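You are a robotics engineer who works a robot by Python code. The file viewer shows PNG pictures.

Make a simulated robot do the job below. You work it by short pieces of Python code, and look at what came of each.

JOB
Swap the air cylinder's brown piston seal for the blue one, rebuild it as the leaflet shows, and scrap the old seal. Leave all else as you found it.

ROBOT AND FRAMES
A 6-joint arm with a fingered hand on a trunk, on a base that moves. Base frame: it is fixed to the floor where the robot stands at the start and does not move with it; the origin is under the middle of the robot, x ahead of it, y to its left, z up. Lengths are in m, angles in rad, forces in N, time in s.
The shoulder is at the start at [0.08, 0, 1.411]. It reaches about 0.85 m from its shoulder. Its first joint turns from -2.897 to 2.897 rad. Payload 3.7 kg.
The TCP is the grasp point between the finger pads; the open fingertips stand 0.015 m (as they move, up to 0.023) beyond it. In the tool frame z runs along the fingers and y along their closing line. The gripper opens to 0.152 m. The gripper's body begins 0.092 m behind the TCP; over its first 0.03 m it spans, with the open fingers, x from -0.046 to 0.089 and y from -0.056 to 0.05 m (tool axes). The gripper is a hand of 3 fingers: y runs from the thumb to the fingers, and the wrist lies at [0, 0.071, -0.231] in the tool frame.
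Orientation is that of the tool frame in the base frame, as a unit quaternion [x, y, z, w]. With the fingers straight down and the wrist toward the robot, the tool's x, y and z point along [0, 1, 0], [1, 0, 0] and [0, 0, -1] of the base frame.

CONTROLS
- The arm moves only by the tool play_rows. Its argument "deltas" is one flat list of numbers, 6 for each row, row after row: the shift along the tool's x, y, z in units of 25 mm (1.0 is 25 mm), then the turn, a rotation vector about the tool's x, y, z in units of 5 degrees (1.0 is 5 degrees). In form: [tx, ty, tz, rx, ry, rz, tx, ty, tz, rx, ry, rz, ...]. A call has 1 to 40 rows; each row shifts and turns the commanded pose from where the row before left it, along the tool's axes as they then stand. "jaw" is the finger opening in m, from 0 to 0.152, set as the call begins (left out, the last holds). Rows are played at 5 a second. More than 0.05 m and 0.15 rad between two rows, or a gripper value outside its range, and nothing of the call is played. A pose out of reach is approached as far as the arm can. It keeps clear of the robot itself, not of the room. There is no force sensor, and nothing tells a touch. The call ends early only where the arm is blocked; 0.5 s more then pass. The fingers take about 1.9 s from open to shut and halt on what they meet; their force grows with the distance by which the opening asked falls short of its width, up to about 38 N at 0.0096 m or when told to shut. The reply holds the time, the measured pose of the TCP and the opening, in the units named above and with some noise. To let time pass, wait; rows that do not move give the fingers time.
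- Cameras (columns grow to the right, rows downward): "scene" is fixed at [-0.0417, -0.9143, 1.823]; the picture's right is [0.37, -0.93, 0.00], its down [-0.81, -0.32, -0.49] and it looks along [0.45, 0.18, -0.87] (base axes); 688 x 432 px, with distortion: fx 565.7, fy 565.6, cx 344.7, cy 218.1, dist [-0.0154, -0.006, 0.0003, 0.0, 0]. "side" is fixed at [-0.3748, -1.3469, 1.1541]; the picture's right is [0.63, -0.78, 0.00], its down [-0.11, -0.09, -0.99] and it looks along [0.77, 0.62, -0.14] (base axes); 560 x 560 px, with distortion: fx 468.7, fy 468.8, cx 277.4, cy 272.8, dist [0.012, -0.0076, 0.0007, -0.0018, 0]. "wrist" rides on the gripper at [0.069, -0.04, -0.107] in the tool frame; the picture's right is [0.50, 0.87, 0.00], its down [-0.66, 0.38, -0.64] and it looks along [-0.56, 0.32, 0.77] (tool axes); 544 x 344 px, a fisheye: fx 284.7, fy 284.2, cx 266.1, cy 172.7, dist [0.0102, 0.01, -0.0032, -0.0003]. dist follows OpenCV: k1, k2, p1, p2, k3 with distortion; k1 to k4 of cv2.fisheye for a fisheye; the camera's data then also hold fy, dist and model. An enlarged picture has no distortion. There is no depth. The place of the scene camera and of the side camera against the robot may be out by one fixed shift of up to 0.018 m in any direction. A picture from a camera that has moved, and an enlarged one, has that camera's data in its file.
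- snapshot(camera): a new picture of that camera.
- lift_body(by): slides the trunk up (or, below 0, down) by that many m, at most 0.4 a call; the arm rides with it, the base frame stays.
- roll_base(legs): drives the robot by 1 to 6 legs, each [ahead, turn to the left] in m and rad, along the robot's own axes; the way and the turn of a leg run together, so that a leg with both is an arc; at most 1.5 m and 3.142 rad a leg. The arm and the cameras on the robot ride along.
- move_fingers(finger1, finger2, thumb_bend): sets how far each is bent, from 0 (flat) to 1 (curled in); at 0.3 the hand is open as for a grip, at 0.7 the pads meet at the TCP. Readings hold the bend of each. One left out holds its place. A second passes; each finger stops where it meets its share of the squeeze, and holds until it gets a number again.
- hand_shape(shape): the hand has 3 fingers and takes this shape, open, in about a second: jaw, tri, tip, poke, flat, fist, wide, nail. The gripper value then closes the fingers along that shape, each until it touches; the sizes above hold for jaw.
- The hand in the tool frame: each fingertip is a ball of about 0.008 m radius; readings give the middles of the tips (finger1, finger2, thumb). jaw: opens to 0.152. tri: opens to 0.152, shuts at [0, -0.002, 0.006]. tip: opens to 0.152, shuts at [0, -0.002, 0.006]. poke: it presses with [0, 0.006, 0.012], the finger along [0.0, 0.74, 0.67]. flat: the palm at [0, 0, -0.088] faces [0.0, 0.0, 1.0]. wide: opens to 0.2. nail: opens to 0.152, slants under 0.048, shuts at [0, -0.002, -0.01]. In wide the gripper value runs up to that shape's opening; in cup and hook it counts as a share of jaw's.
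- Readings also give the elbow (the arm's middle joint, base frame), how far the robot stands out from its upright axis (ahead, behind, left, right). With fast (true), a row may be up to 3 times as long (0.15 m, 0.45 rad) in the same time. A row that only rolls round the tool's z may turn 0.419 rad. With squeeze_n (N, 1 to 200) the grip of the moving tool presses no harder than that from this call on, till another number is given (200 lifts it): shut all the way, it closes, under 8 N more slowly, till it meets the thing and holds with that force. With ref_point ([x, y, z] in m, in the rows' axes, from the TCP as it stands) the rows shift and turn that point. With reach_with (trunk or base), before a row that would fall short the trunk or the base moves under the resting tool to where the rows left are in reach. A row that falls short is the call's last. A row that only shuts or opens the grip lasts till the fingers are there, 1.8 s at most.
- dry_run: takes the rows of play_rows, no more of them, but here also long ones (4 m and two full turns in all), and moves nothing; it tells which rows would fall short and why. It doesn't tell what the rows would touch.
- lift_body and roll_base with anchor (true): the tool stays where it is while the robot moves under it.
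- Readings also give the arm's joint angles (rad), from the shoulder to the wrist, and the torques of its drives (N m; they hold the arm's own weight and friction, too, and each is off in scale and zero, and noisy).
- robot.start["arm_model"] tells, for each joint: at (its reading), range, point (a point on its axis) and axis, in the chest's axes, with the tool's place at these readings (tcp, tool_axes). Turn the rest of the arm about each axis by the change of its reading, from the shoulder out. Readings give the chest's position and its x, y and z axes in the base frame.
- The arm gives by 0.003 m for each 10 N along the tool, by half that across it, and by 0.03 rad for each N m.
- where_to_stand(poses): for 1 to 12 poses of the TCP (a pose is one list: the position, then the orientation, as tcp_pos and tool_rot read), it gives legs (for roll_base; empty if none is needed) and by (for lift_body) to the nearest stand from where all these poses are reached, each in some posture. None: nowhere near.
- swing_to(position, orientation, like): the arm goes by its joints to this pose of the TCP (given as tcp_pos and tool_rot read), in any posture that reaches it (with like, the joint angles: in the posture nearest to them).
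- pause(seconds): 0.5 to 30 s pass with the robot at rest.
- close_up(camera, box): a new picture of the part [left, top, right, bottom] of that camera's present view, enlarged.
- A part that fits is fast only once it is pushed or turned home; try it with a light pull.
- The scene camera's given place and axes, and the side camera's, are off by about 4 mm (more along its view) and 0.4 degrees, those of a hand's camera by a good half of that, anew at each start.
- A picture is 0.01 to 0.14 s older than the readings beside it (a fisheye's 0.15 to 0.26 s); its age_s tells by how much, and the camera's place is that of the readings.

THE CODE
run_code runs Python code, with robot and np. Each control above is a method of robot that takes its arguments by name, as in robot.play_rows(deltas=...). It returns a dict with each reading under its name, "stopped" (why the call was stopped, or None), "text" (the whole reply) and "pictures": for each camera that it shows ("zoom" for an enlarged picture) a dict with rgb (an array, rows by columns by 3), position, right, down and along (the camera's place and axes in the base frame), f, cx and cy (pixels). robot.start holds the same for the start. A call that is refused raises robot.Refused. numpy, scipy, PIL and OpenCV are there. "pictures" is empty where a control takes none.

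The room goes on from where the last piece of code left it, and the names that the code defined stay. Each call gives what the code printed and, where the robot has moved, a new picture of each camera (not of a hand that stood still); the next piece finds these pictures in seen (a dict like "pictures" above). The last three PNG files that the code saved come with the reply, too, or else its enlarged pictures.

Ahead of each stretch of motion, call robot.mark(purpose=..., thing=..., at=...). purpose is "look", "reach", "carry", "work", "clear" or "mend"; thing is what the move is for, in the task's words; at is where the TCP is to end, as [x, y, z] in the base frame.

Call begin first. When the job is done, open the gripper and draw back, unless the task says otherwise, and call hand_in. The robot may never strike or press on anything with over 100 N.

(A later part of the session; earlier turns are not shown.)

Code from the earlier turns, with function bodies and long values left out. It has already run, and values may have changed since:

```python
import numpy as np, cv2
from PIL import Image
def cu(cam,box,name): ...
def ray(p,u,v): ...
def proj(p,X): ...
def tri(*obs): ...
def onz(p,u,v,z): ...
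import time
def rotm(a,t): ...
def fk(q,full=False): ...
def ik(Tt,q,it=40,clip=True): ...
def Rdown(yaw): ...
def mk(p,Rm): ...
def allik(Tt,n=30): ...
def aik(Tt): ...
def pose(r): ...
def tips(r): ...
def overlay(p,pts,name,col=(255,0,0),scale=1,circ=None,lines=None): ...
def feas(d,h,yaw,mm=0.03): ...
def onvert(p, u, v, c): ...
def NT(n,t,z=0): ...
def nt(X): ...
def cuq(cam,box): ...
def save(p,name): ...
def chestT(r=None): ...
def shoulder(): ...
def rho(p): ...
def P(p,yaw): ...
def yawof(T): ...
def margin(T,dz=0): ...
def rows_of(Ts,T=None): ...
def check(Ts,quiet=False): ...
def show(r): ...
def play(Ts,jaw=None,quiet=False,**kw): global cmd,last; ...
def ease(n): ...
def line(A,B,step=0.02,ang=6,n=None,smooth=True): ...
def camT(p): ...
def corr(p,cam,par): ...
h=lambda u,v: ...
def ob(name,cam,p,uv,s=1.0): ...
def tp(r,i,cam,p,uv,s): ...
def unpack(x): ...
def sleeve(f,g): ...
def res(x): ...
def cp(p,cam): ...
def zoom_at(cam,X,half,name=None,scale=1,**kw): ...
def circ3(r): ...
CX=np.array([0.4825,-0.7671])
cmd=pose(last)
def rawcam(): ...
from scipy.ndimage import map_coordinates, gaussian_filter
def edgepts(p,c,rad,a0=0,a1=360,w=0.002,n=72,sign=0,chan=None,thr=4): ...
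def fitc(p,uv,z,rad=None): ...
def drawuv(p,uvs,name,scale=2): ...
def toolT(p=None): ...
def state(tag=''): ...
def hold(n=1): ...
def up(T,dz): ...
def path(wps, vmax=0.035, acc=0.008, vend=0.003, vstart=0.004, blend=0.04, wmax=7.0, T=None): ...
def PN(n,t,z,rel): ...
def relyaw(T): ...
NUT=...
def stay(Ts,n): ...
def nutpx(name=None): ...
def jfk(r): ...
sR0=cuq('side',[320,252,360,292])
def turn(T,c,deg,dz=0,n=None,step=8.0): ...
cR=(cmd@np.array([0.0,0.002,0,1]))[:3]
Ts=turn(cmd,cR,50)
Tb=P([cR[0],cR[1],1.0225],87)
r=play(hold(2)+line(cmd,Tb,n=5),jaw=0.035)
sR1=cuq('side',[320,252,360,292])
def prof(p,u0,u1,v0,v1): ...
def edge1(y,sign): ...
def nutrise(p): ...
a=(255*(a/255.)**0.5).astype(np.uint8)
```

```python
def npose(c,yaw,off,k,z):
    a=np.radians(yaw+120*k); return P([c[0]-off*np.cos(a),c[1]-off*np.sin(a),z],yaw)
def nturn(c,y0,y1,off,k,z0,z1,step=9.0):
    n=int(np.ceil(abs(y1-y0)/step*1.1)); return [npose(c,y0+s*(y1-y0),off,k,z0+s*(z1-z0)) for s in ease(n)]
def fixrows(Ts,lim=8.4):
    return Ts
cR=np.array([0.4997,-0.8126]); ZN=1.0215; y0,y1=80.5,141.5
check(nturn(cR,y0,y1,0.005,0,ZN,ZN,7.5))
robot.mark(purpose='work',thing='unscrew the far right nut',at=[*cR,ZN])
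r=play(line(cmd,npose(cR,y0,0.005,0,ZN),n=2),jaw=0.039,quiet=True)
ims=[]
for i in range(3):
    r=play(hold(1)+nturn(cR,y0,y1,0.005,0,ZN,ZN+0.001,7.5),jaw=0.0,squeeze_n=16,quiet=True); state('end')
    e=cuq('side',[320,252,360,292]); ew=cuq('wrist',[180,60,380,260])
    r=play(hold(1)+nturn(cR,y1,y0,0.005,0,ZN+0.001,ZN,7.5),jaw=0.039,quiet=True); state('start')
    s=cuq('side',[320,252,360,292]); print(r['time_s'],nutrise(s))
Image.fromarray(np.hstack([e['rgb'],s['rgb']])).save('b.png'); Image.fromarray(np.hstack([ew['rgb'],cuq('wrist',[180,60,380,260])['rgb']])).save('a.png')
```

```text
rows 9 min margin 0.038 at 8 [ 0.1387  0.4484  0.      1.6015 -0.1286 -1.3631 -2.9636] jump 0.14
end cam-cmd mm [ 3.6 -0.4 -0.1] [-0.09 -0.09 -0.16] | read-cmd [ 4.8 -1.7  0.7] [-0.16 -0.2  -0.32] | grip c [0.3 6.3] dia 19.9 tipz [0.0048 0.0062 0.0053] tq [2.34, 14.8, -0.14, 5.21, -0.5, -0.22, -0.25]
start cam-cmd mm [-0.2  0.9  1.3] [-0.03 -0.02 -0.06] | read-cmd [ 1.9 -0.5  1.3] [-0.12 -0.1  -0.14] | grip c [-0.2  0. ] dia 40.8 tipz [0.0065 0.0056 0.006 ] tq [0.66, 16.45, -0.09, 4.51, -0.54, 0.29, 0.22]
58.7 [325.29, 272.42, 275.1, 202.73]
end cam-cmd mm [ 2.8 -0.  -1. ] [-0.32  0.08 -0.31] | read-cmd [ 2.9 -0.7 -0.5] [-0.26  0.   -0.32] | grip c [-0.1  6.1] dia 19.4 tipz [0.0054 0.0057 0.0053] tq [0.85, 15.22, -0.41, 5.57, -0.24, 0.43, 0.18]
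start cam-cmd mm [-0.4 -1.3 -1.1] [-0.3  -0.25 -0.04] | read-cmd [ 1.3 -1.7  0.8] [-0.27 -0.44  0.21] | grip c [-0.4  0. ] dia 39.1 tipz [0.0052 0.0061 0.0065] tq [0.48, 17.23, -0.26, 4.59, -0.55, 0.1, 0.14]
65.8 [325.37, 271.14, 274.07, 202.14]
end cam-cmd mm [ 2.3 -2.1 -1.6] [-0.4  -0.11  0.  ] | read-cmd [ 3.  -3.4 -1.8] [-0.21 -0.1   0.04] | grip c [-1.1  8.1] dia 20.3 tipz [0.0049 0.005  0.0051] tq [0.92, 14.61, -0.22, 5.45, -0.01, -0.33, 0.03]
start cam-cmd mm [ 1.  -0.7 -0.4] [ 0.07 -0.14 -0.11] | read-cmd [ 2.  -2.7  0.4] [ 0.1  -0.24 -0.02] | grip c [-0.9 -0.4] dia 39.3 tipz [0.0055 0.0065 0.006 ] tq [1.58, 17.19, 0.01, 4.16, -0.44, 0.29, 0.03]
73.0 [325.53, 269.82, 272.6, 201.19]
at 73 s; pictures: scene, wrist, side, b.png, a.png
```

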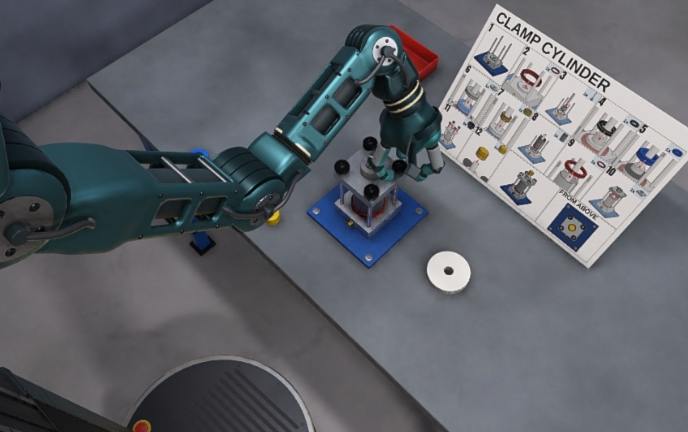

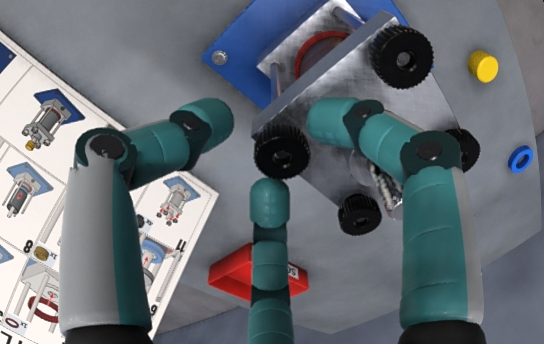

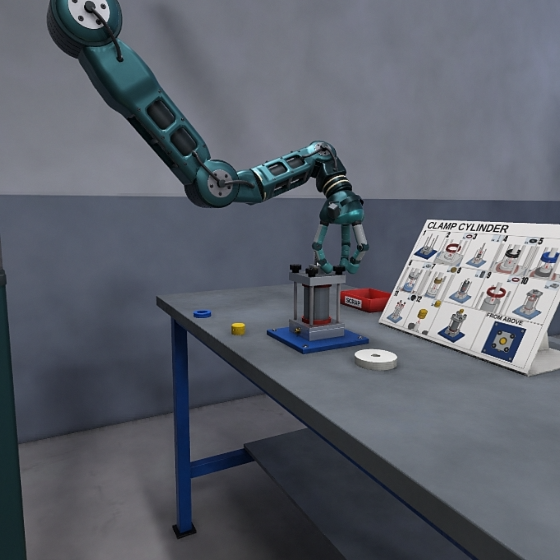

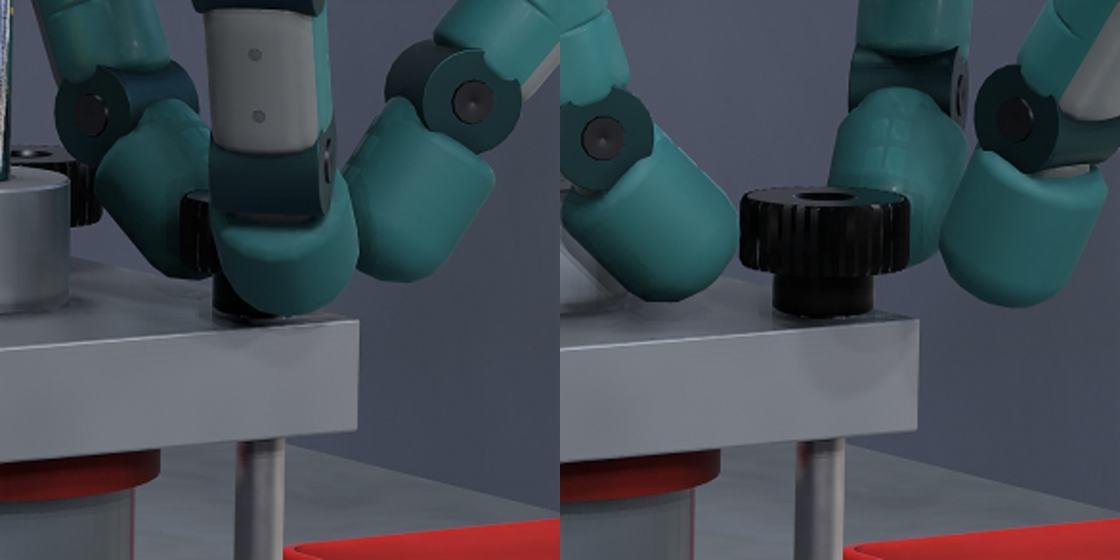

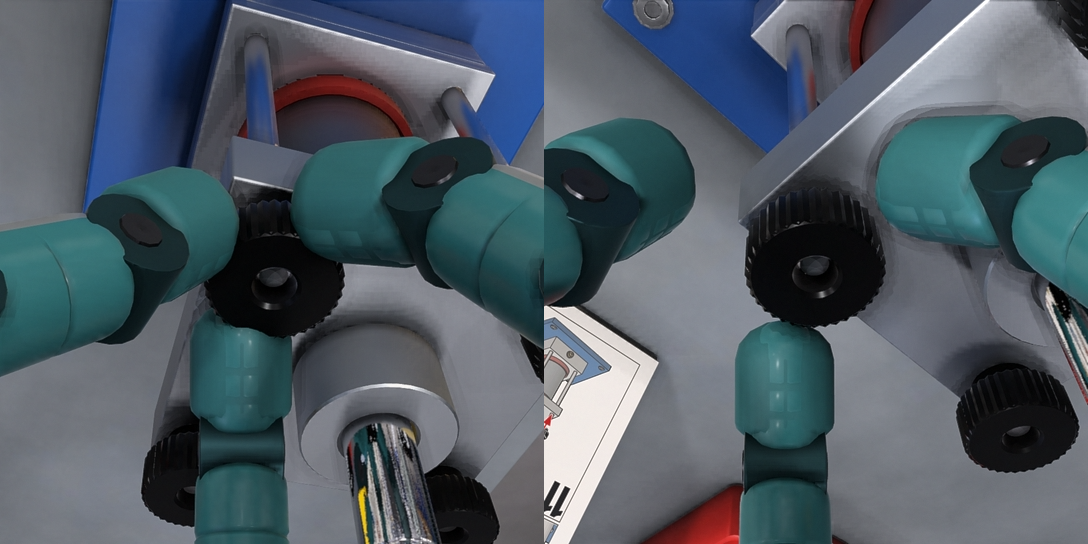

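```python
hts=[(269.82+272.6)/2]; ZN=1.0222
for i in range(6):
    r=play(hold(1)+nturn(cR,y0,y1,0.005,0,ZN,ZN+0.0015,8.2),jaw=0.0,squeeze_n=16,quiet=True); state('end')
    e=cuq('side',[320,252,360,292]); ew=cuq('wrist',[180,60,380,260])
    gap=edge1(prof(e,186,196,245,290),1)+245; print('held lower edge',round(gap,1))
    if gap<hts[-1]-10: print('free?'); break
    r=play(hold(1)+nturn(cR,y1,y0,0.005,0,ZN+0.0015,ZN,8.2),jaw=0.039,quiet=True)
    s=cuq('side',[320,252,360,292]); x=(250+edge1(prof(s,190,205,250,290),1)+2.6/2); hts.append(x); print(r['time_s'],round(x,2),round(hts[-2]-x,2))
    if not 0.7<hts[-2]-x<2.0: break
Image.fromarray(np.hstack([e['rgb'],s['rgb']])).save('b.png'); Image.fromarray(np.hstack([ew['rgb'],cuq('wrist',[180,60,380,260])['rgb']])).save('a.png')
```

```text
end cam-cmd mm [ 2.3 -0.9 -1.8] [-0.12 -0.13 -0.18] | read-cmd [ 3.9 -1.5 -2.7] [-0.1  -0.05 -0.16] | grip c [0.3 7.2] dia 19.8 tipz [0.0055 0.0054 0.0041] tq [1.71, 15.49, -0.07, 6.25, -0.36, -0.24, -0.19]
held lower edge 270.3
80.1 269.81 1.4
end cam-cmd mm [ 2.3 -3.3 -0.7] [-0.21 -0.01 -0.04] | read-cmd [ 2.8 -2.3 -0.2] [-0.05 -0.15 -0.06] | grip c [-1.2  7. ] dia 20.5 tipz [0.0051 0.006  0.0047] tq [0.91, 15.58, -0.22, 5.94, -0.01, 0.41, 0.12]
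held lower edge 267.9
87.0 268.41 1.41
end cam-cmd mm [ 2.  -1.1 -1. ] [-0.11 -0.06  0.02] | read-cmd [3.2 0.  0.3] [0.   0.   0.04] | grip c [0.1 6.3] dia 21.0 tipz [0.0062 0.0051 0.006 ] tq [1.26, 16.34, -0.07, 5.5, -0.34, 0.39, 0.08]
held lower edge 264.3
94.2 267.14 1.27
end cam-cmd mm [ 2.4 -1.5 -1.2] [-0.08 -0.16  0.19] | read-cmd [ 3.6 -1.3 -0.4] [-0.05 -0.15  0.04] | grip c [-0.6  6.8] dia 19.9 tipz [0.0067 0.0061 0.005 ] tq [1.61, 15.71, 0.01, 5.8, -0.39, 0.36, -0.21]
held lower edge 268.2
100.9 265.81 1.33
end cam-cmd mm [ 1.2 -2.2 -1.5] [-0.09  0.11 -0.14] | read-cmd [ 2.3 -0.7 -1.6] [-0.1  -0.05 -0.32] | grip c [-0.7  7.4] dia 19.5 tipz [0.0044 0.0055 0.0045] tq [1.88, 15.83, 0.39, 5.83, -0.29, 0.32, -0.13]
held lower edge 268.0
107.9 264.48 1.33
end cam-cmd mm [ 2.6 -1.8 -1.8] [-0.03 -0.08 -0.01] | read-cmd [ 4.  -2.5 -1. ] [ 0.05 -0.1   0.04] | grip c [-0.8  6. ] dia 19.8 tipz [0.0062 0.0059 0.0041] tq [0.95, 16.99, -0.18, 6.24, -0.16, 0.68, 0.16]
held lower edge 265.8
114.9 263.25 1.23
at 115 s; pictures: scene, wrist, side, b.png, a.png
```

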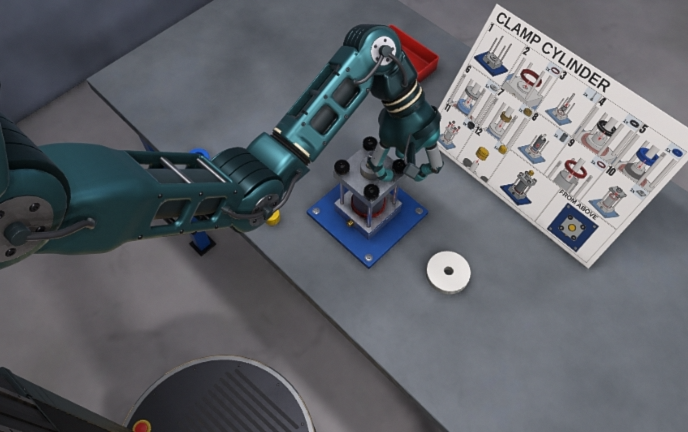

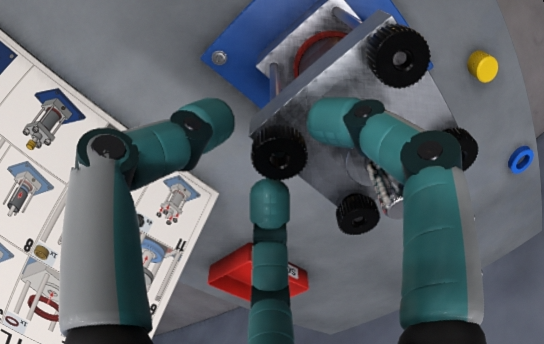

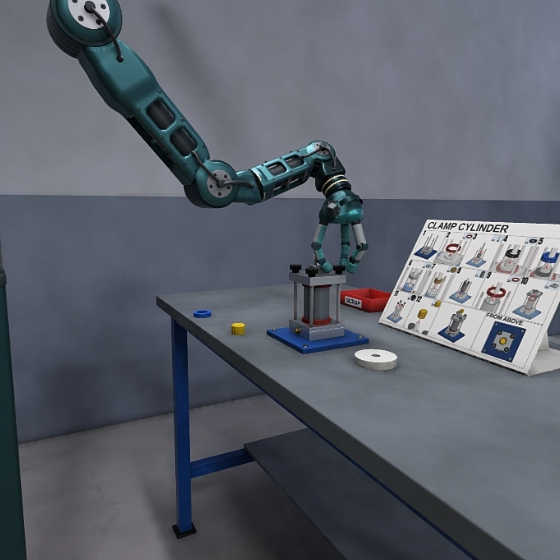

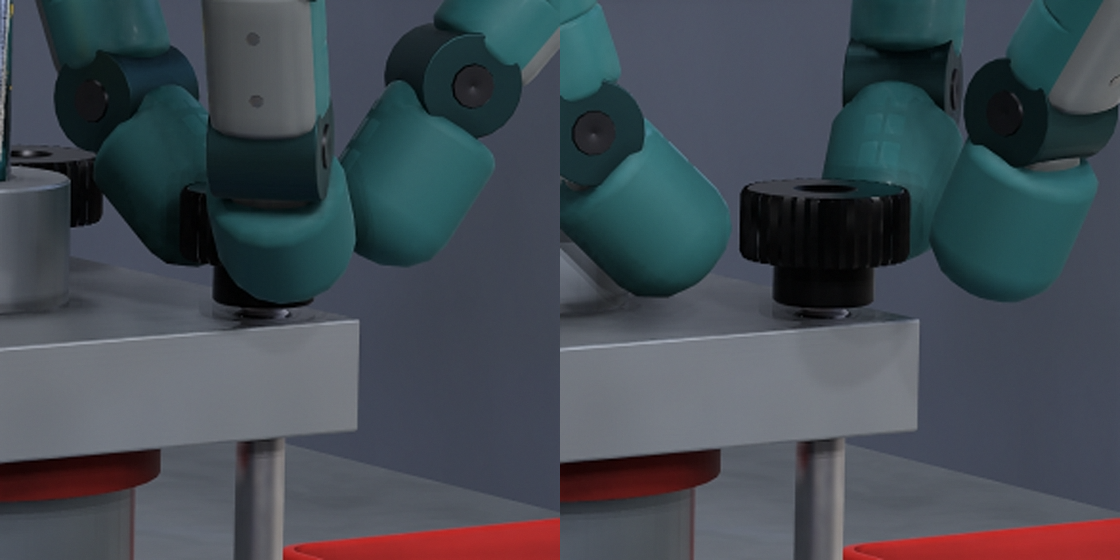

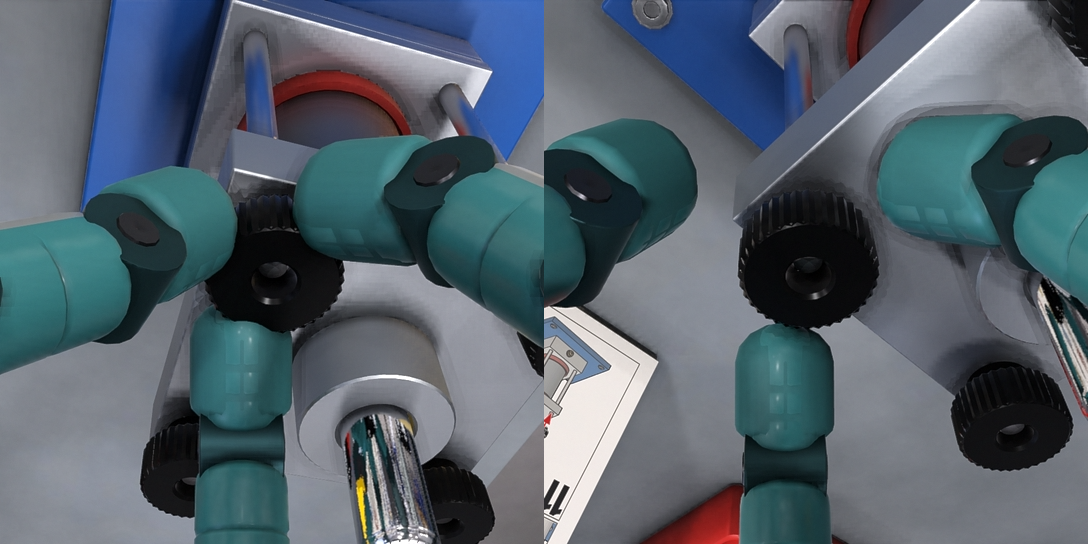

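```python
t0=time.time()
ZN=1.0238
for i in range(4):
    r=play(([npose(cR,y0,0.005,0,ZN)])+hold(0),quiet=True) if False else None
    r=play(hold(1)+nturn(cR,y0,y1,0.005,0,cmd[2,3],ZN+0.0015,8.2),jaw=0.0,squeeze_n=16,quiet=True); state('end')
    e=cuq('side',[320,252,360,292]); ew=cuq('wrist',[180,60,380,260])
    gap=edge1(prof(e,186,196,235,290),1)+235; print('held lower edge',round(gap,1))
    if gap<hts[-1]-8: print('free?'); break
    r=play(hold(1)+nturn(cR,y1,y0,0.005,0,ZN+0.0015,ZN,8.2),jaw=0.039,quiet=True)
    s=cuq('side',[320,252,360,292]); x=(245+edge1(prof(s,190,205,245,290),1)+2.6/2); hts.append(x); print(r['time_s'],round(x,2),round(hts[-2]-x,2))
    if not 0.7<hts[-2]-x<2.0: break
    ZN+=0.0002
print(time.time()-t0)
Image.fromarray(np.hstack([e['rgb'],s['rgb']])).save('b.png'); Image.fromarray(np.hstack([ew['rgb'],cuq('wrist',[180,60,380,260])['rgb']])).save('a.png')
```

```text
end cam-cmd mm [ 1.4 -0.3 -3.4] [0.03 0.06 0.01] | read-cmd [ 2.9 -0.8 -2.9] [ 0.26 -0.   -0.06] | grip c [-0.  5.] dia 19.0 tipz [0.0062 0.0065 0.0054] tq [1.46, 19.45, -0.25, 6.74, -0.47, 1.71, 0.01]
held lower edge 268.1
121.5 262.01 1.25
end cam-cmd mm [ 2.4 -2.6 -2.8] [-0.47 -0.01 -0.04] | read-cmd [ 2.7 -2.2 -0.8] [-0.26  0.   -0.06] | grip c [-2.   6.8] dia 19.8 tipz [0.0061 0.0061 0.005 ] tq [0.58, 16.13, -0.23, 6.3, 0.02, 0.29, 0.18]
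held lower edge 259.5
128.4 260.62 1.39
end cam-cmd mm [ 1.6 -1.6 -2.5] [-0.4 -0.2  0.1] | read-cmd [ 3.  -1.3 -2.2] [-0.36 -0.3   0.09] | grip c [-0.5  6.9] dia 19.6 tipz [0.0059 0.0056 0.0046] tq [1.89, 15.44, 0.03, 5.6, -0.45, 0.36, -0.16]
held lower edge 260.5
135.4 259.41 1.22
end cam-cmd mm [ 2.7 -2.1 -1.4] [-0.19 -0.13  0.06] | read-cmd [ 4.2 -0.7 -1.4] [-0.16 -0.2  -0.06] | grip c [0.9 6.4] dia 19.8 tipz [0.0064 0.005  0.0051] tq [1.91, 15.53, 0.08, 6.03, -0.45, 0.09, -0.25]
held lower edge 255.2
142.3 257.93 1.48
51.5967538356781
at 142 s; pictures: scene, wrist, side, b.png, a.png
```

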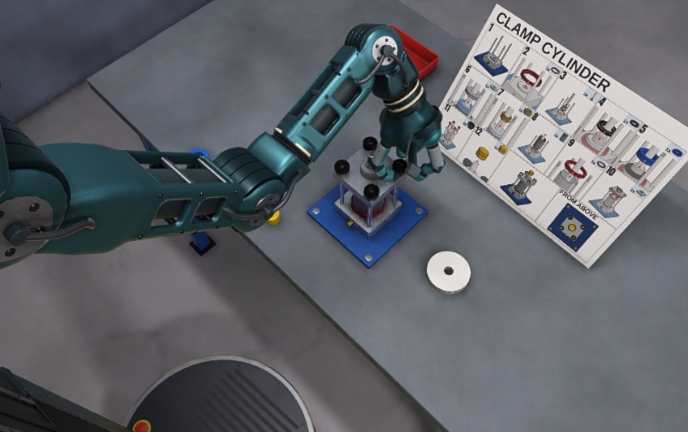

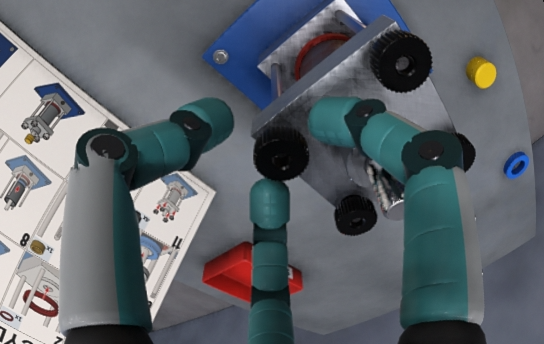

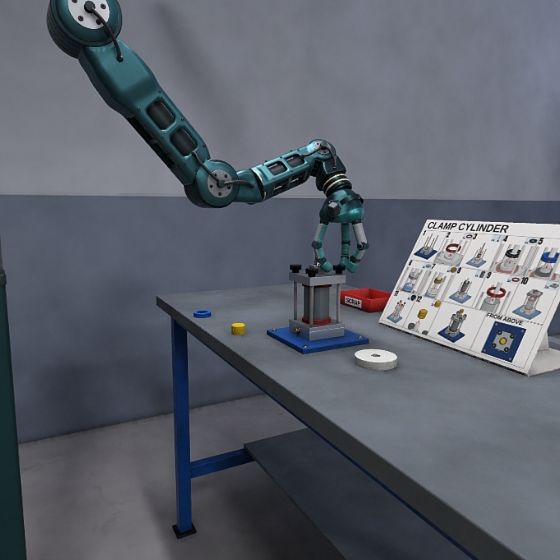

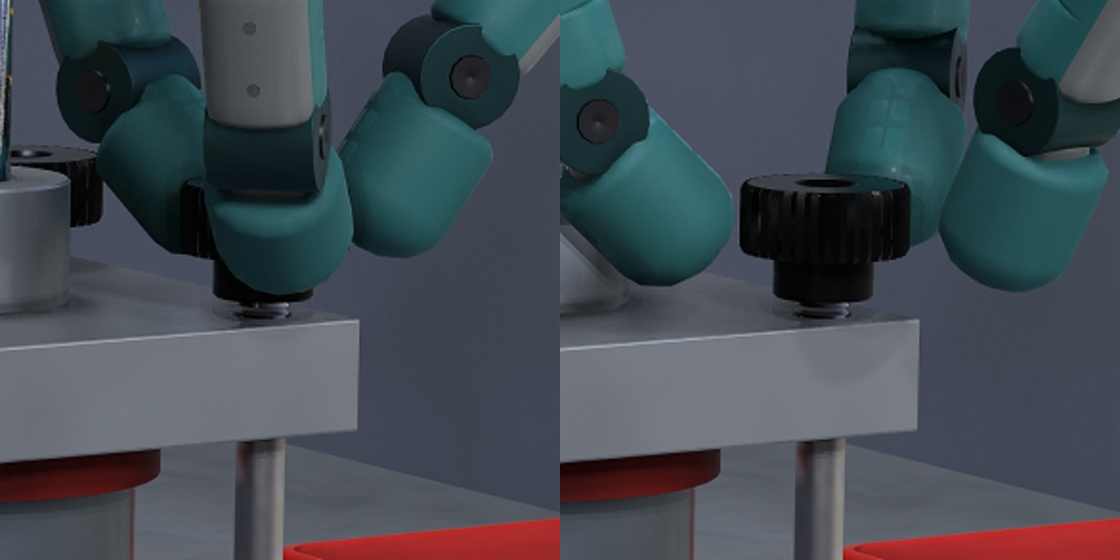

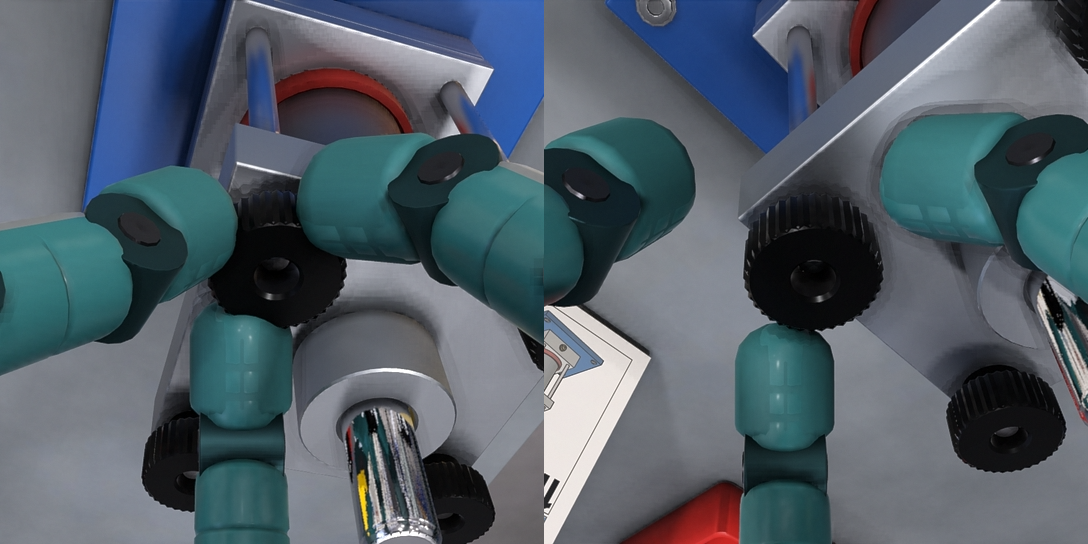

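```python
FT=np.array([[0.0727,0.042,0.006],[-0.0727,0.042,0.006],[0,-0.084,0.006]])
def fpose(c,th,D,yaw,fi,z):
    Rm=Rdown(np.radians(yaw)); tip=np.array([c[0]+D*np.cos(np.radians(th)),c[1]+D*np.sin(np.radians(th)),0]); p=tip-Rm@FT[fi]; p[2]=z
    return mk(p,Rm)
def clear_report(Ts,skip,others):
    best={}
    for T in Ts:
        for i in range(3):
            t=(T@np.r_[FT[i]*[1.048,1.048,1],1])[:2]
            for k,(c,rad) in others.items():
                if (i,k)==skip: continue
                d=np.linalg.norm(t-c[:2])-rad-0.012; best[(i,k)]=min(best.get((i,k),9),d)
    print({k:round(v*1000) for k,v in best.items() if v<0.015})
def obst(keys): 
    o={k:(NUT[k],0.0135) for k in keys}; o['boss']=(CX,0.018); return o
def rollpass(c,out,yaw,fi,z,sg,D,half=122,Dr=0.030,nf=15,nb=10):
    a0,a1=out-sg*half,out+sg*half
    Ts=[fpose(c,a0+sg*2,(D+Dr)/2-0.001,yaw,fi,z),fpose(c,a0+sg*8,D+0.001,yaw,fi,z)]
    Ts+=[fpose(c,a,D,yaw,fi,z) for a in np.linspace(a0+sg*22,a1-sg*6,nf)]
    Ts+=[fpose(c,a1,D+0.004,yaw,fi,z),fpose(c,a1-sg*3,Dr-0.002,yaw,fi,z)]
    Ts+=[fpose(c,a1-sg*3+s*(a0-a1+sg*3),Dr,yaw,fi,z) for s in ease(nb)]
    return Ts
NUT['R'][:2]=cR; outR=111.5+180; ZR=1.0235
Ts=rollpass(cR,outR,111.5,2,ZR,1,0.0185); check(Ts); clear_report(Ts,(2,'R'),obst('FRBL'))
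St=fpose(cR,outR-122,0.030,111.5,2,ZR)
A=P([cR[0],cR[1],1.052],100)
robot.mark(purpose='reach',thing='far right nut, to spin it with the thumb',at=list(St[:3,3]))
T1=path([up(cmd,0.012),A],blend=0.01,vend=0.008); r=play(T1,quiet=True)
T2=path([P([*(cR+0.5*(St[:2,3]-cR)),1.058],111.5),up(St,0.028)],vmax=0.012,vstart=0.004)
check(T2)
r=play(stay(T2,1),jaw=0.152); state('straddle'); print(r['fingertips'])
pw=cp(rawcam(),'wrist'); overlay(pw,tips(r),'a.png',scale=2,circ=[([*cR,1.025],0.0135)])
```

```text
rows 29 min margin 0.312 at 28 [-0.0904  0.2597  0.      1.9114 -0.5545 -1.6949 -2.3991] jump 0.06
{(2, 'boss'): 15}
rows 10 min margin 0.228 at 9 [-0.0908  0.3007  0.      1.9693 -0.5636 -1.779  -2.4521] jump 0.06
t 146.4 tcp [ 0.442  -0.73    1.0516] yaw 111.68 err mm [ 2.6 -1.   0.1] deg [-0.18 -0.27  0.18] w 0.1517 bend [0.3, 0.3, 0.3] chest z 1.4559 stop None
straddle cam-cmd mm [ 2.5 -0.5 -0.7] [-0.1  -0.41  0.13] | read-cmd [ 2.6 -1.   0.1] [-0.18 -0.27  0.18] | grip c [ 0.1 -0.2] dia 152.5 tipz [0.0059 0.0063 0.0061] tq [1.25, 12.51, -0.24, 4.08, -0.3, 0.55, 0.04]
[[0.0731, 0.0419, 0.0059], [-0.0731, 0.0415, 0.0063], [0.0002, -0.0844, 0.0061]]
at 146 s; pictures: scene, wrist, side, a.png
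```

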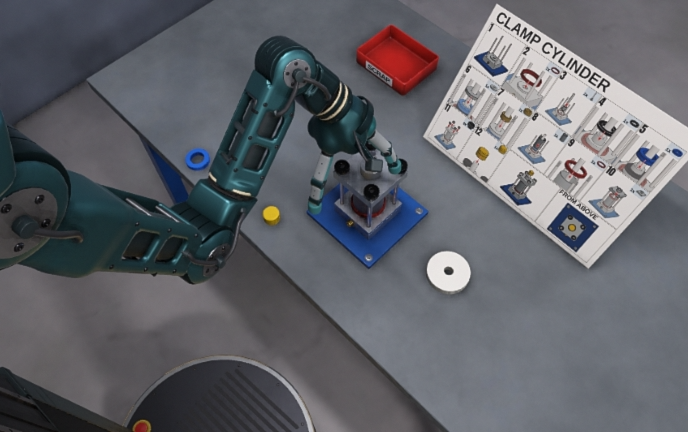

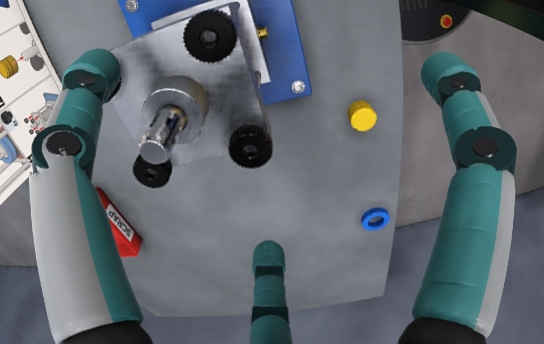

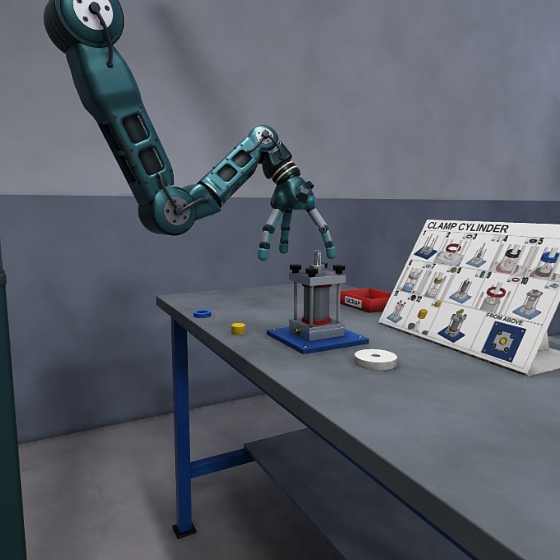

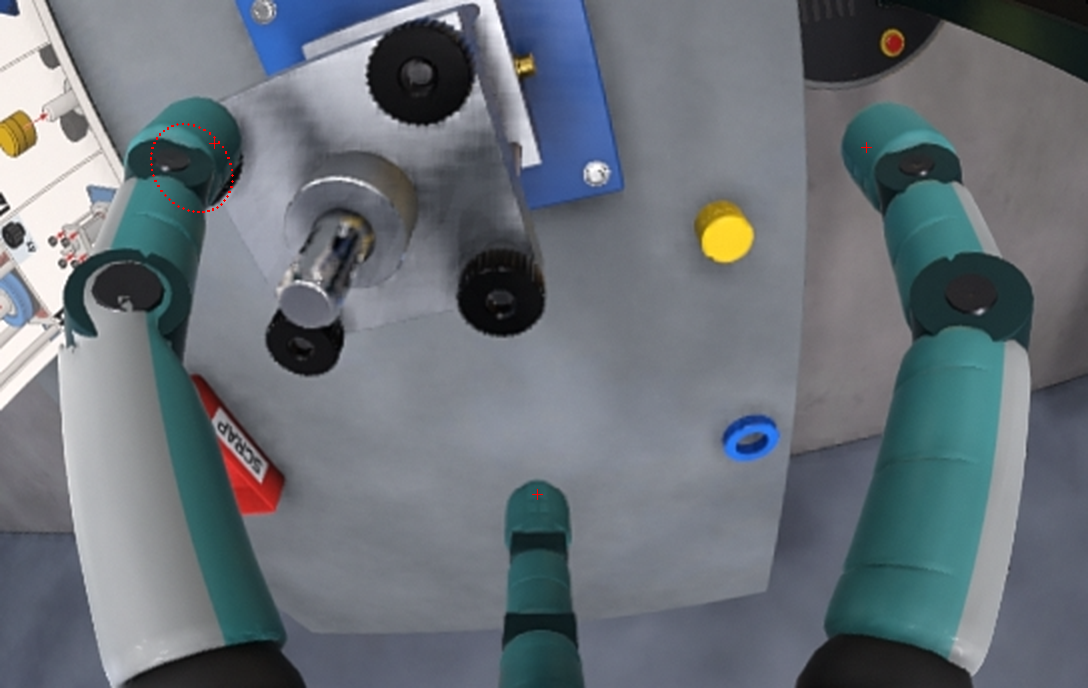

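```python
cRr=cR+np.array([-0.0012,0.0])
Ts=rollpass(cRr,outR,111.5,2,ZR,1,0.0195); St=Ts[-1]
robot.mark(purpose='work',thing='spin the far right nut up its thread',at=list(St[:3,3]))
r=play(path([up(St,0.012),St],vmax=0.01),quiet=True); state('down'); print(r['fingertips'])
r=play(Ts[:4],quiet=True); state('contact'); print(r['fingertips'])
ps=zoom_at('side',NUT['R'],25,'b.png'); pc=zoom_at('scene',NUT['R'],25,'c.png'); pw=zoom_at('wrist',NUT['R'],60,'a.png')
```

```text
down cam-cmd mm [ 2.3 -1.2 -1.6] [-0.09 -0.35  0.1 ] | read-cmd [ 1.5 -1.3 -0.2] [ 0.06 -0.34  0.18] | grip c [ 0.1 -0.2] dia 152.5 tipz [0.0059 0.0063 0.0061] tq [1.48, 11.8, -0.12, 3.98, -0.4, 0.57, 0.14]
[[0.0731, 0.0419, 0.0059], [-0.0731, 0.0415, 0.0063], [0.0002, -0.0844, 0.0061]]
contact cam-cmd mm [-0.1 -0.4 -0.4] [-0.05 -0.34  0.1 ] | read-cmd [ 2.7 -1.7  0.9] [ 0.18 -0.32  0.18] | grip c [ 0.1 -0.2] dia 152.5 tipz [0.0059 0.0063 0.0061] tq [1.14, 12.56, -0.23, 4.57, -0.36, 0.43, 0.1]
[[0.0731, 0.0419, 0.0059], [-0.0731, 0.0415, 0.0063], [0.0002, -0.0844, 0.0061]]
at 149 s; pictures: scene, wrist, side, b.png, c.png, a.png
```

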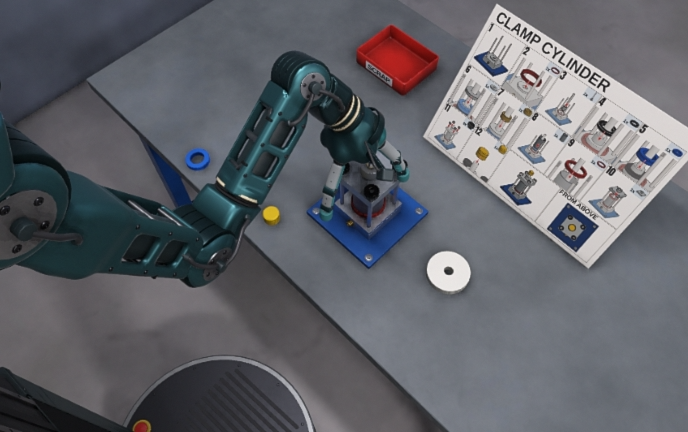

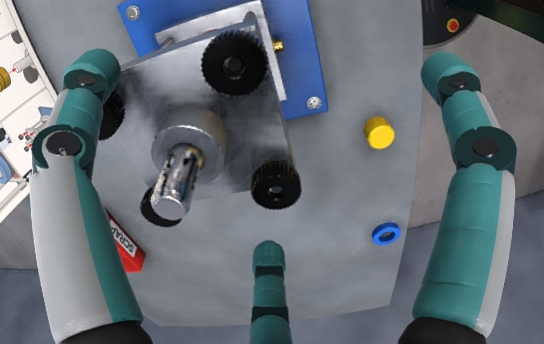

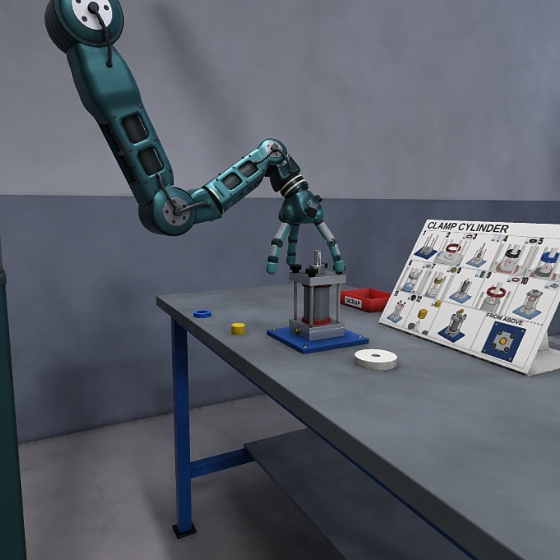

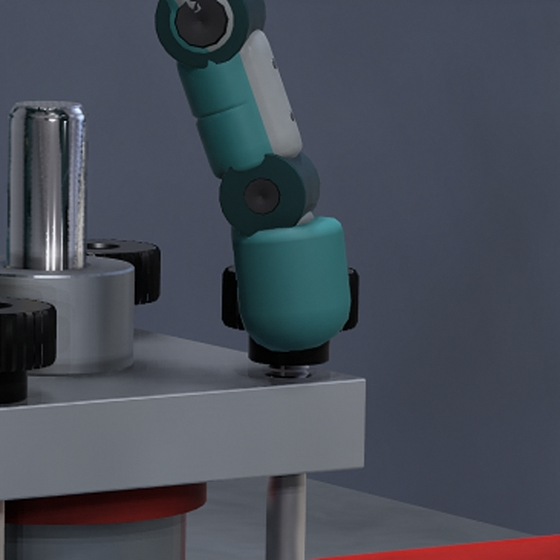

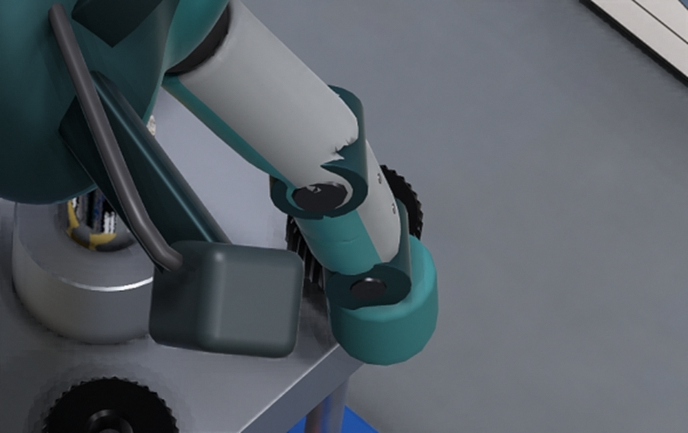

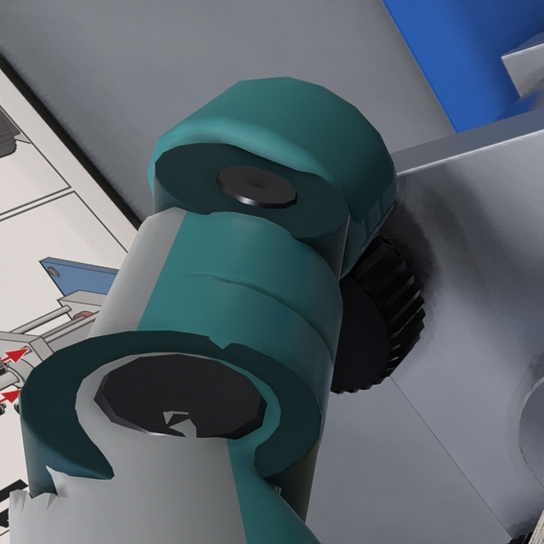

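```python
Ts=rollpass(cRr,outR,111.5,2,ZR,1,0.018)
r=play(Ts[4:10],quiet=True); state('mid'); print(r['fingertips'][2]); sm=cuq('side',[320,252,360,292])
r=play(Ts[10:],quiet=True); state('done')
s=cuq('side',[320,252,360,292])
Image.fromarray(np.hstack([sm['rgb'],s['rgb']])).save('b.png')
print([round(225+edge1(prof(q,322,338,225,290),1)-1.3,2) for q in (sR0,sm,s)],hts[-1])
```

```text
mid cam-cmd mm [ 1.3 -0.8  0.2] [ 0.02 -0.31  0.09] | read-cmd [ 3.1 -2.1  0.3] [ 0.09 -0.45  0.06] | grip c [ 0.1 -0.5] dia 152.8 tipz [0.0059 0.0063 0.0058] tq [0.82, 13.4, -0.1, 4.43, -0.12, 0.43, 0.06]
[0.0008, -0.0849, 0.0058]
done cam-cmd mm [ 1.8  0.7 -0.1] [-0.02 -0.35  0.19] | read-cmd [ 3.7 -1.3 -0.2] [-0.05 -0.36  0.18] | grip c [0.1 0.2] dia 152.1 tipz [0.0059 0.0063 0.006 ] tq [0.84, 11.76, -0.12, 4.61, -0.4, 0.43, 0.1]
[275.91, 258.08, 258.11] 257.925975515528
at 155 s; pictures: scene, wrist, side, b.png
```

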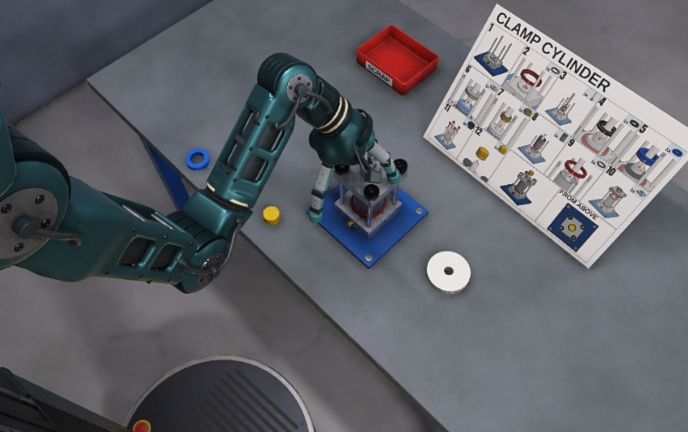

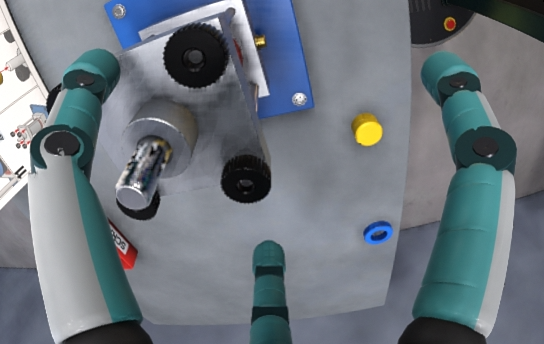

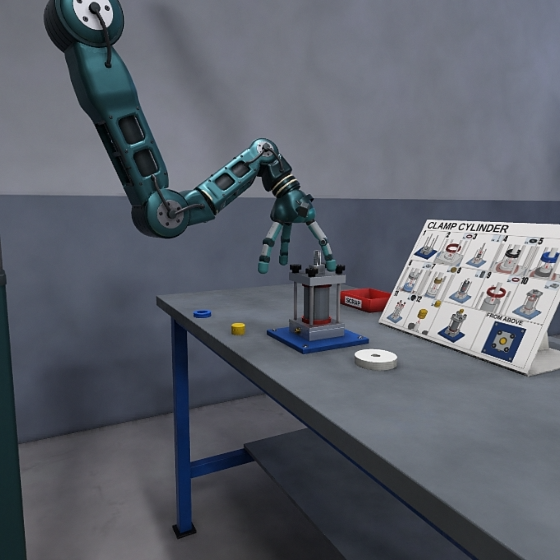

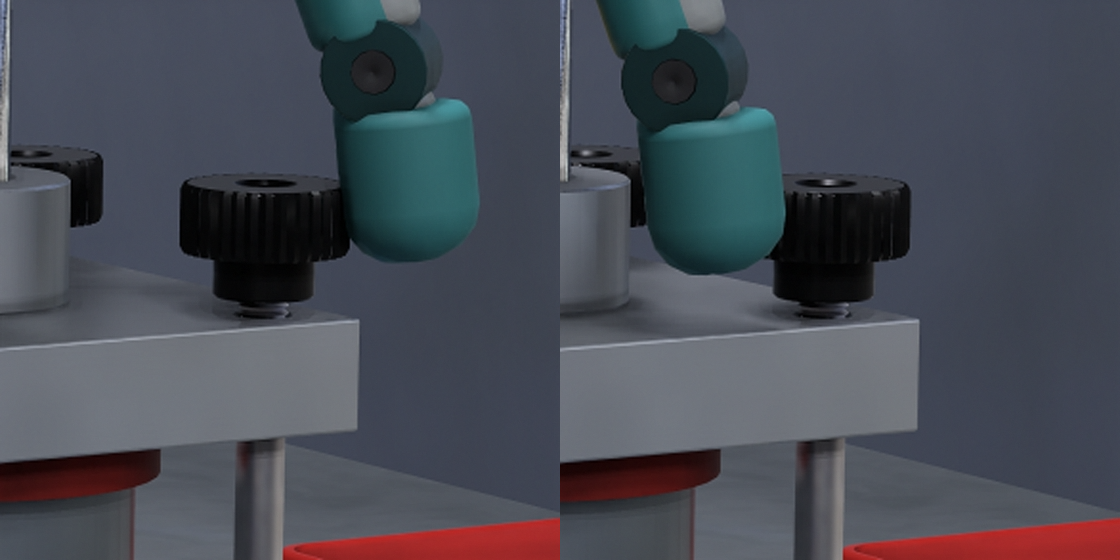

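```python
def profu(p,u0,u1,v0,v1): return p['rgb'][v0:v1,u0:u1].astype(float).mean((0,2))
for nm,q in (('R0',sR0),('R1',sR1),('mid',sm),('now',s)):
    v0=(285,300) if nm[0]=='R' else (272,290)
    print(nm,'neck',round(200+edge1(profu(q,200,228,*v0),-1),2),round(300+edge1(profu(q,300,328,*v0),1),2))
a=np.hstack([sm['rgb'][160:340,170:360],s['rgb'][160:340,170:360]]); a=(255*(a/255.)**0.5).astype(np.uint8)
Image.fromarray(a).resize((1140,540),Image.LANCZOS).save('a.png')
```

```text
R0 neck 212.74 312.13
R1 neck 212.7 312.0
mid neck 213.37 312.31
now neck 213.64 312.19
at 155 s; pictures: a.png
```

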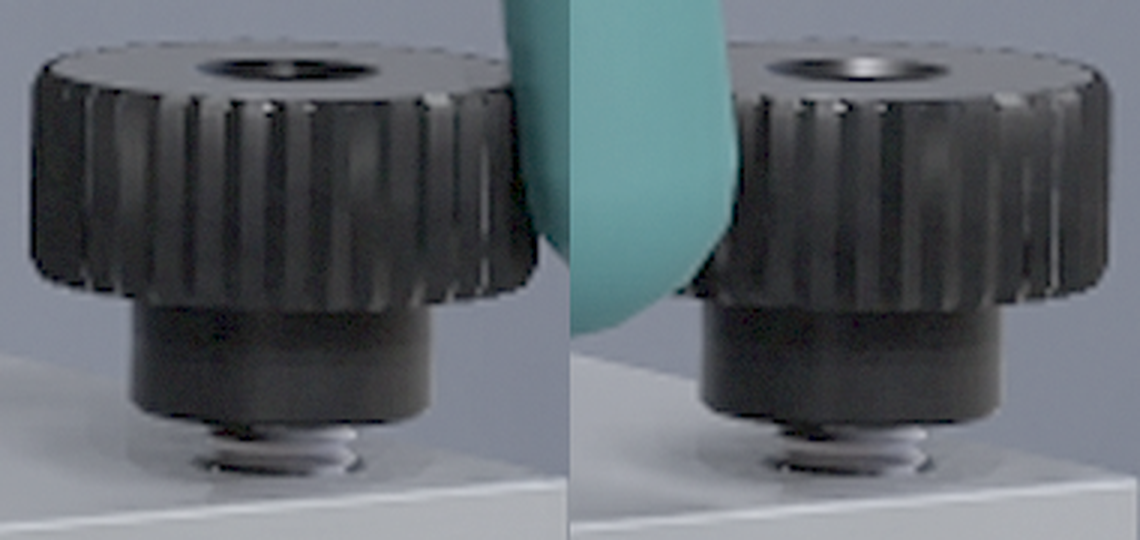

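```python
ZR=1.0205
Ts=rollpass(cRr,outR,111.5,2,ZR,1,0.015)
r=play(Ts[:10],quiet=True); state('mid'); print(r['fingertips'][2]); sm=cuq('side',[320,252,360,292])
r=play(Ts[10:],quiet=True); state('done')
s=cuq('side',[320,252,360,292])
Image.fromarray(np.hstack([sm['rgb'],s['rgb']])).save('b.png')
print([round(225+edge1(prof(q,322,338,225,290),1)-1.3,2) for q in (sR0,sm,s)],hts[-1])
```

```text
mid cam-cmd mm [ 2.1 -2.4  0.7] [-0.22 -0.24 -0.32] | read-cmd [ 1.3 -2.  -0.3] [-0.18 -0.27 -0.18] | grip c [ 0.1 -2.4] dia 154.7 tipz [0.0059 0.0063 0.0049] tq [-0.92, 12.93, 0.12, 4.05, 0.46, 0.13, 0.22]
[0.0001, -0.0877, 0.0049]
done cam-cmd mm [ 0.7  0.2 -2.4] [-0.21 -0.23  0.02] | read-cmd [2.4 0.8 0.3] [-0.07 -0.25 -0.07] | grip c [0.1 0.2] dia 152.1 tipz [0.0059 0.0063 0.0068] tq [0.43, 12.24, -0.21, 4.64, -0.35, 0.47, 0.13]
[275.91, 257.13, 253.96] 257.925975515528
at 161 s; pictures: scene, wrist, side, b.png
```

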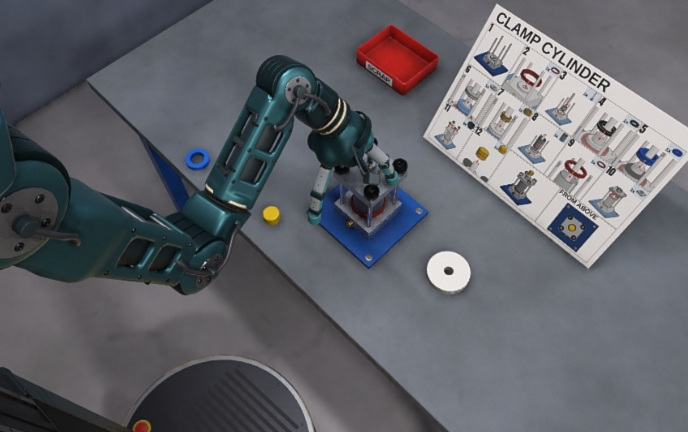

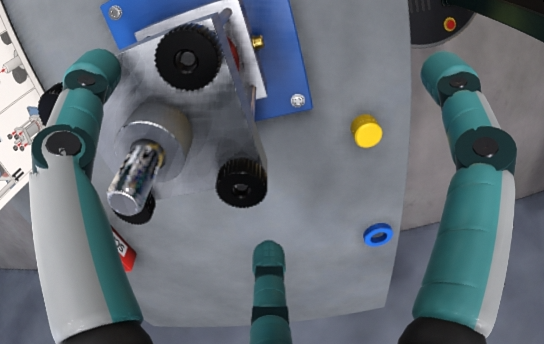

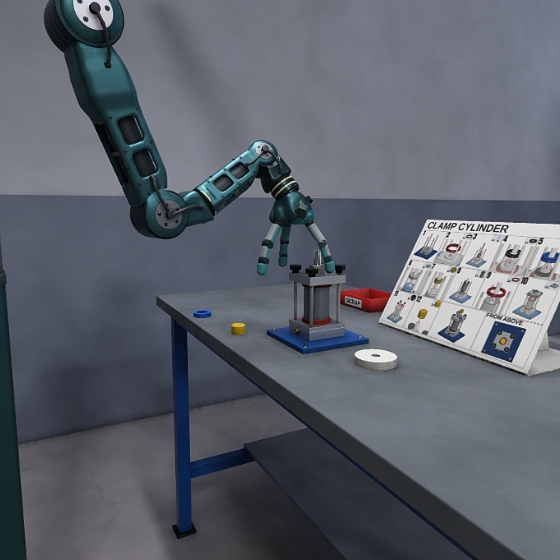

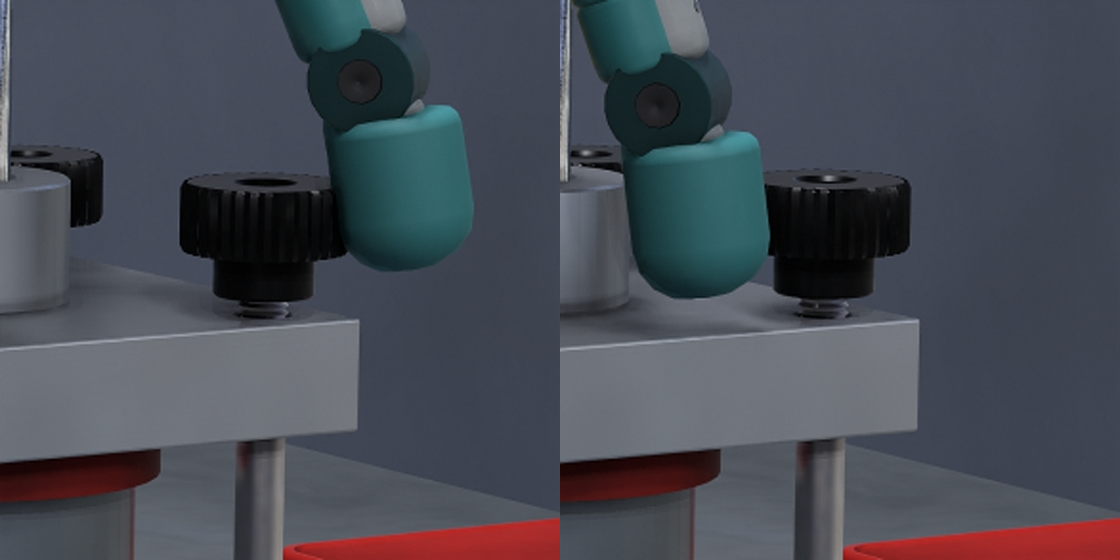

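```python
cRr=cR+np.array([-0.0005,0.0]); hts.append(253.96)
for i in range(2):
    Ts=rollpass(cRr,outR,111.5,2,ZR,1,0.013)
    r=play(Ts,quiet=True); s=cuq('side',[320,252,360,292]); x=215+edge1(prof(s,322,338,215,280),1)-1.3; hts.append(x)
    print(r['time_s'],'rise mm %.2f total %.2f'%((hts[-2]-x)/6.3,(275.91-x)/6.3),r['fingertips'][2])
    if hts[-2]-x<2: break
save(s,'b.png')
```

```text
167.7 rise mm 0.19 total 3.67 [0.0001, -0.0838, 0.0068]
at 168 s; pictures: scene, wrist, side, b.png
```

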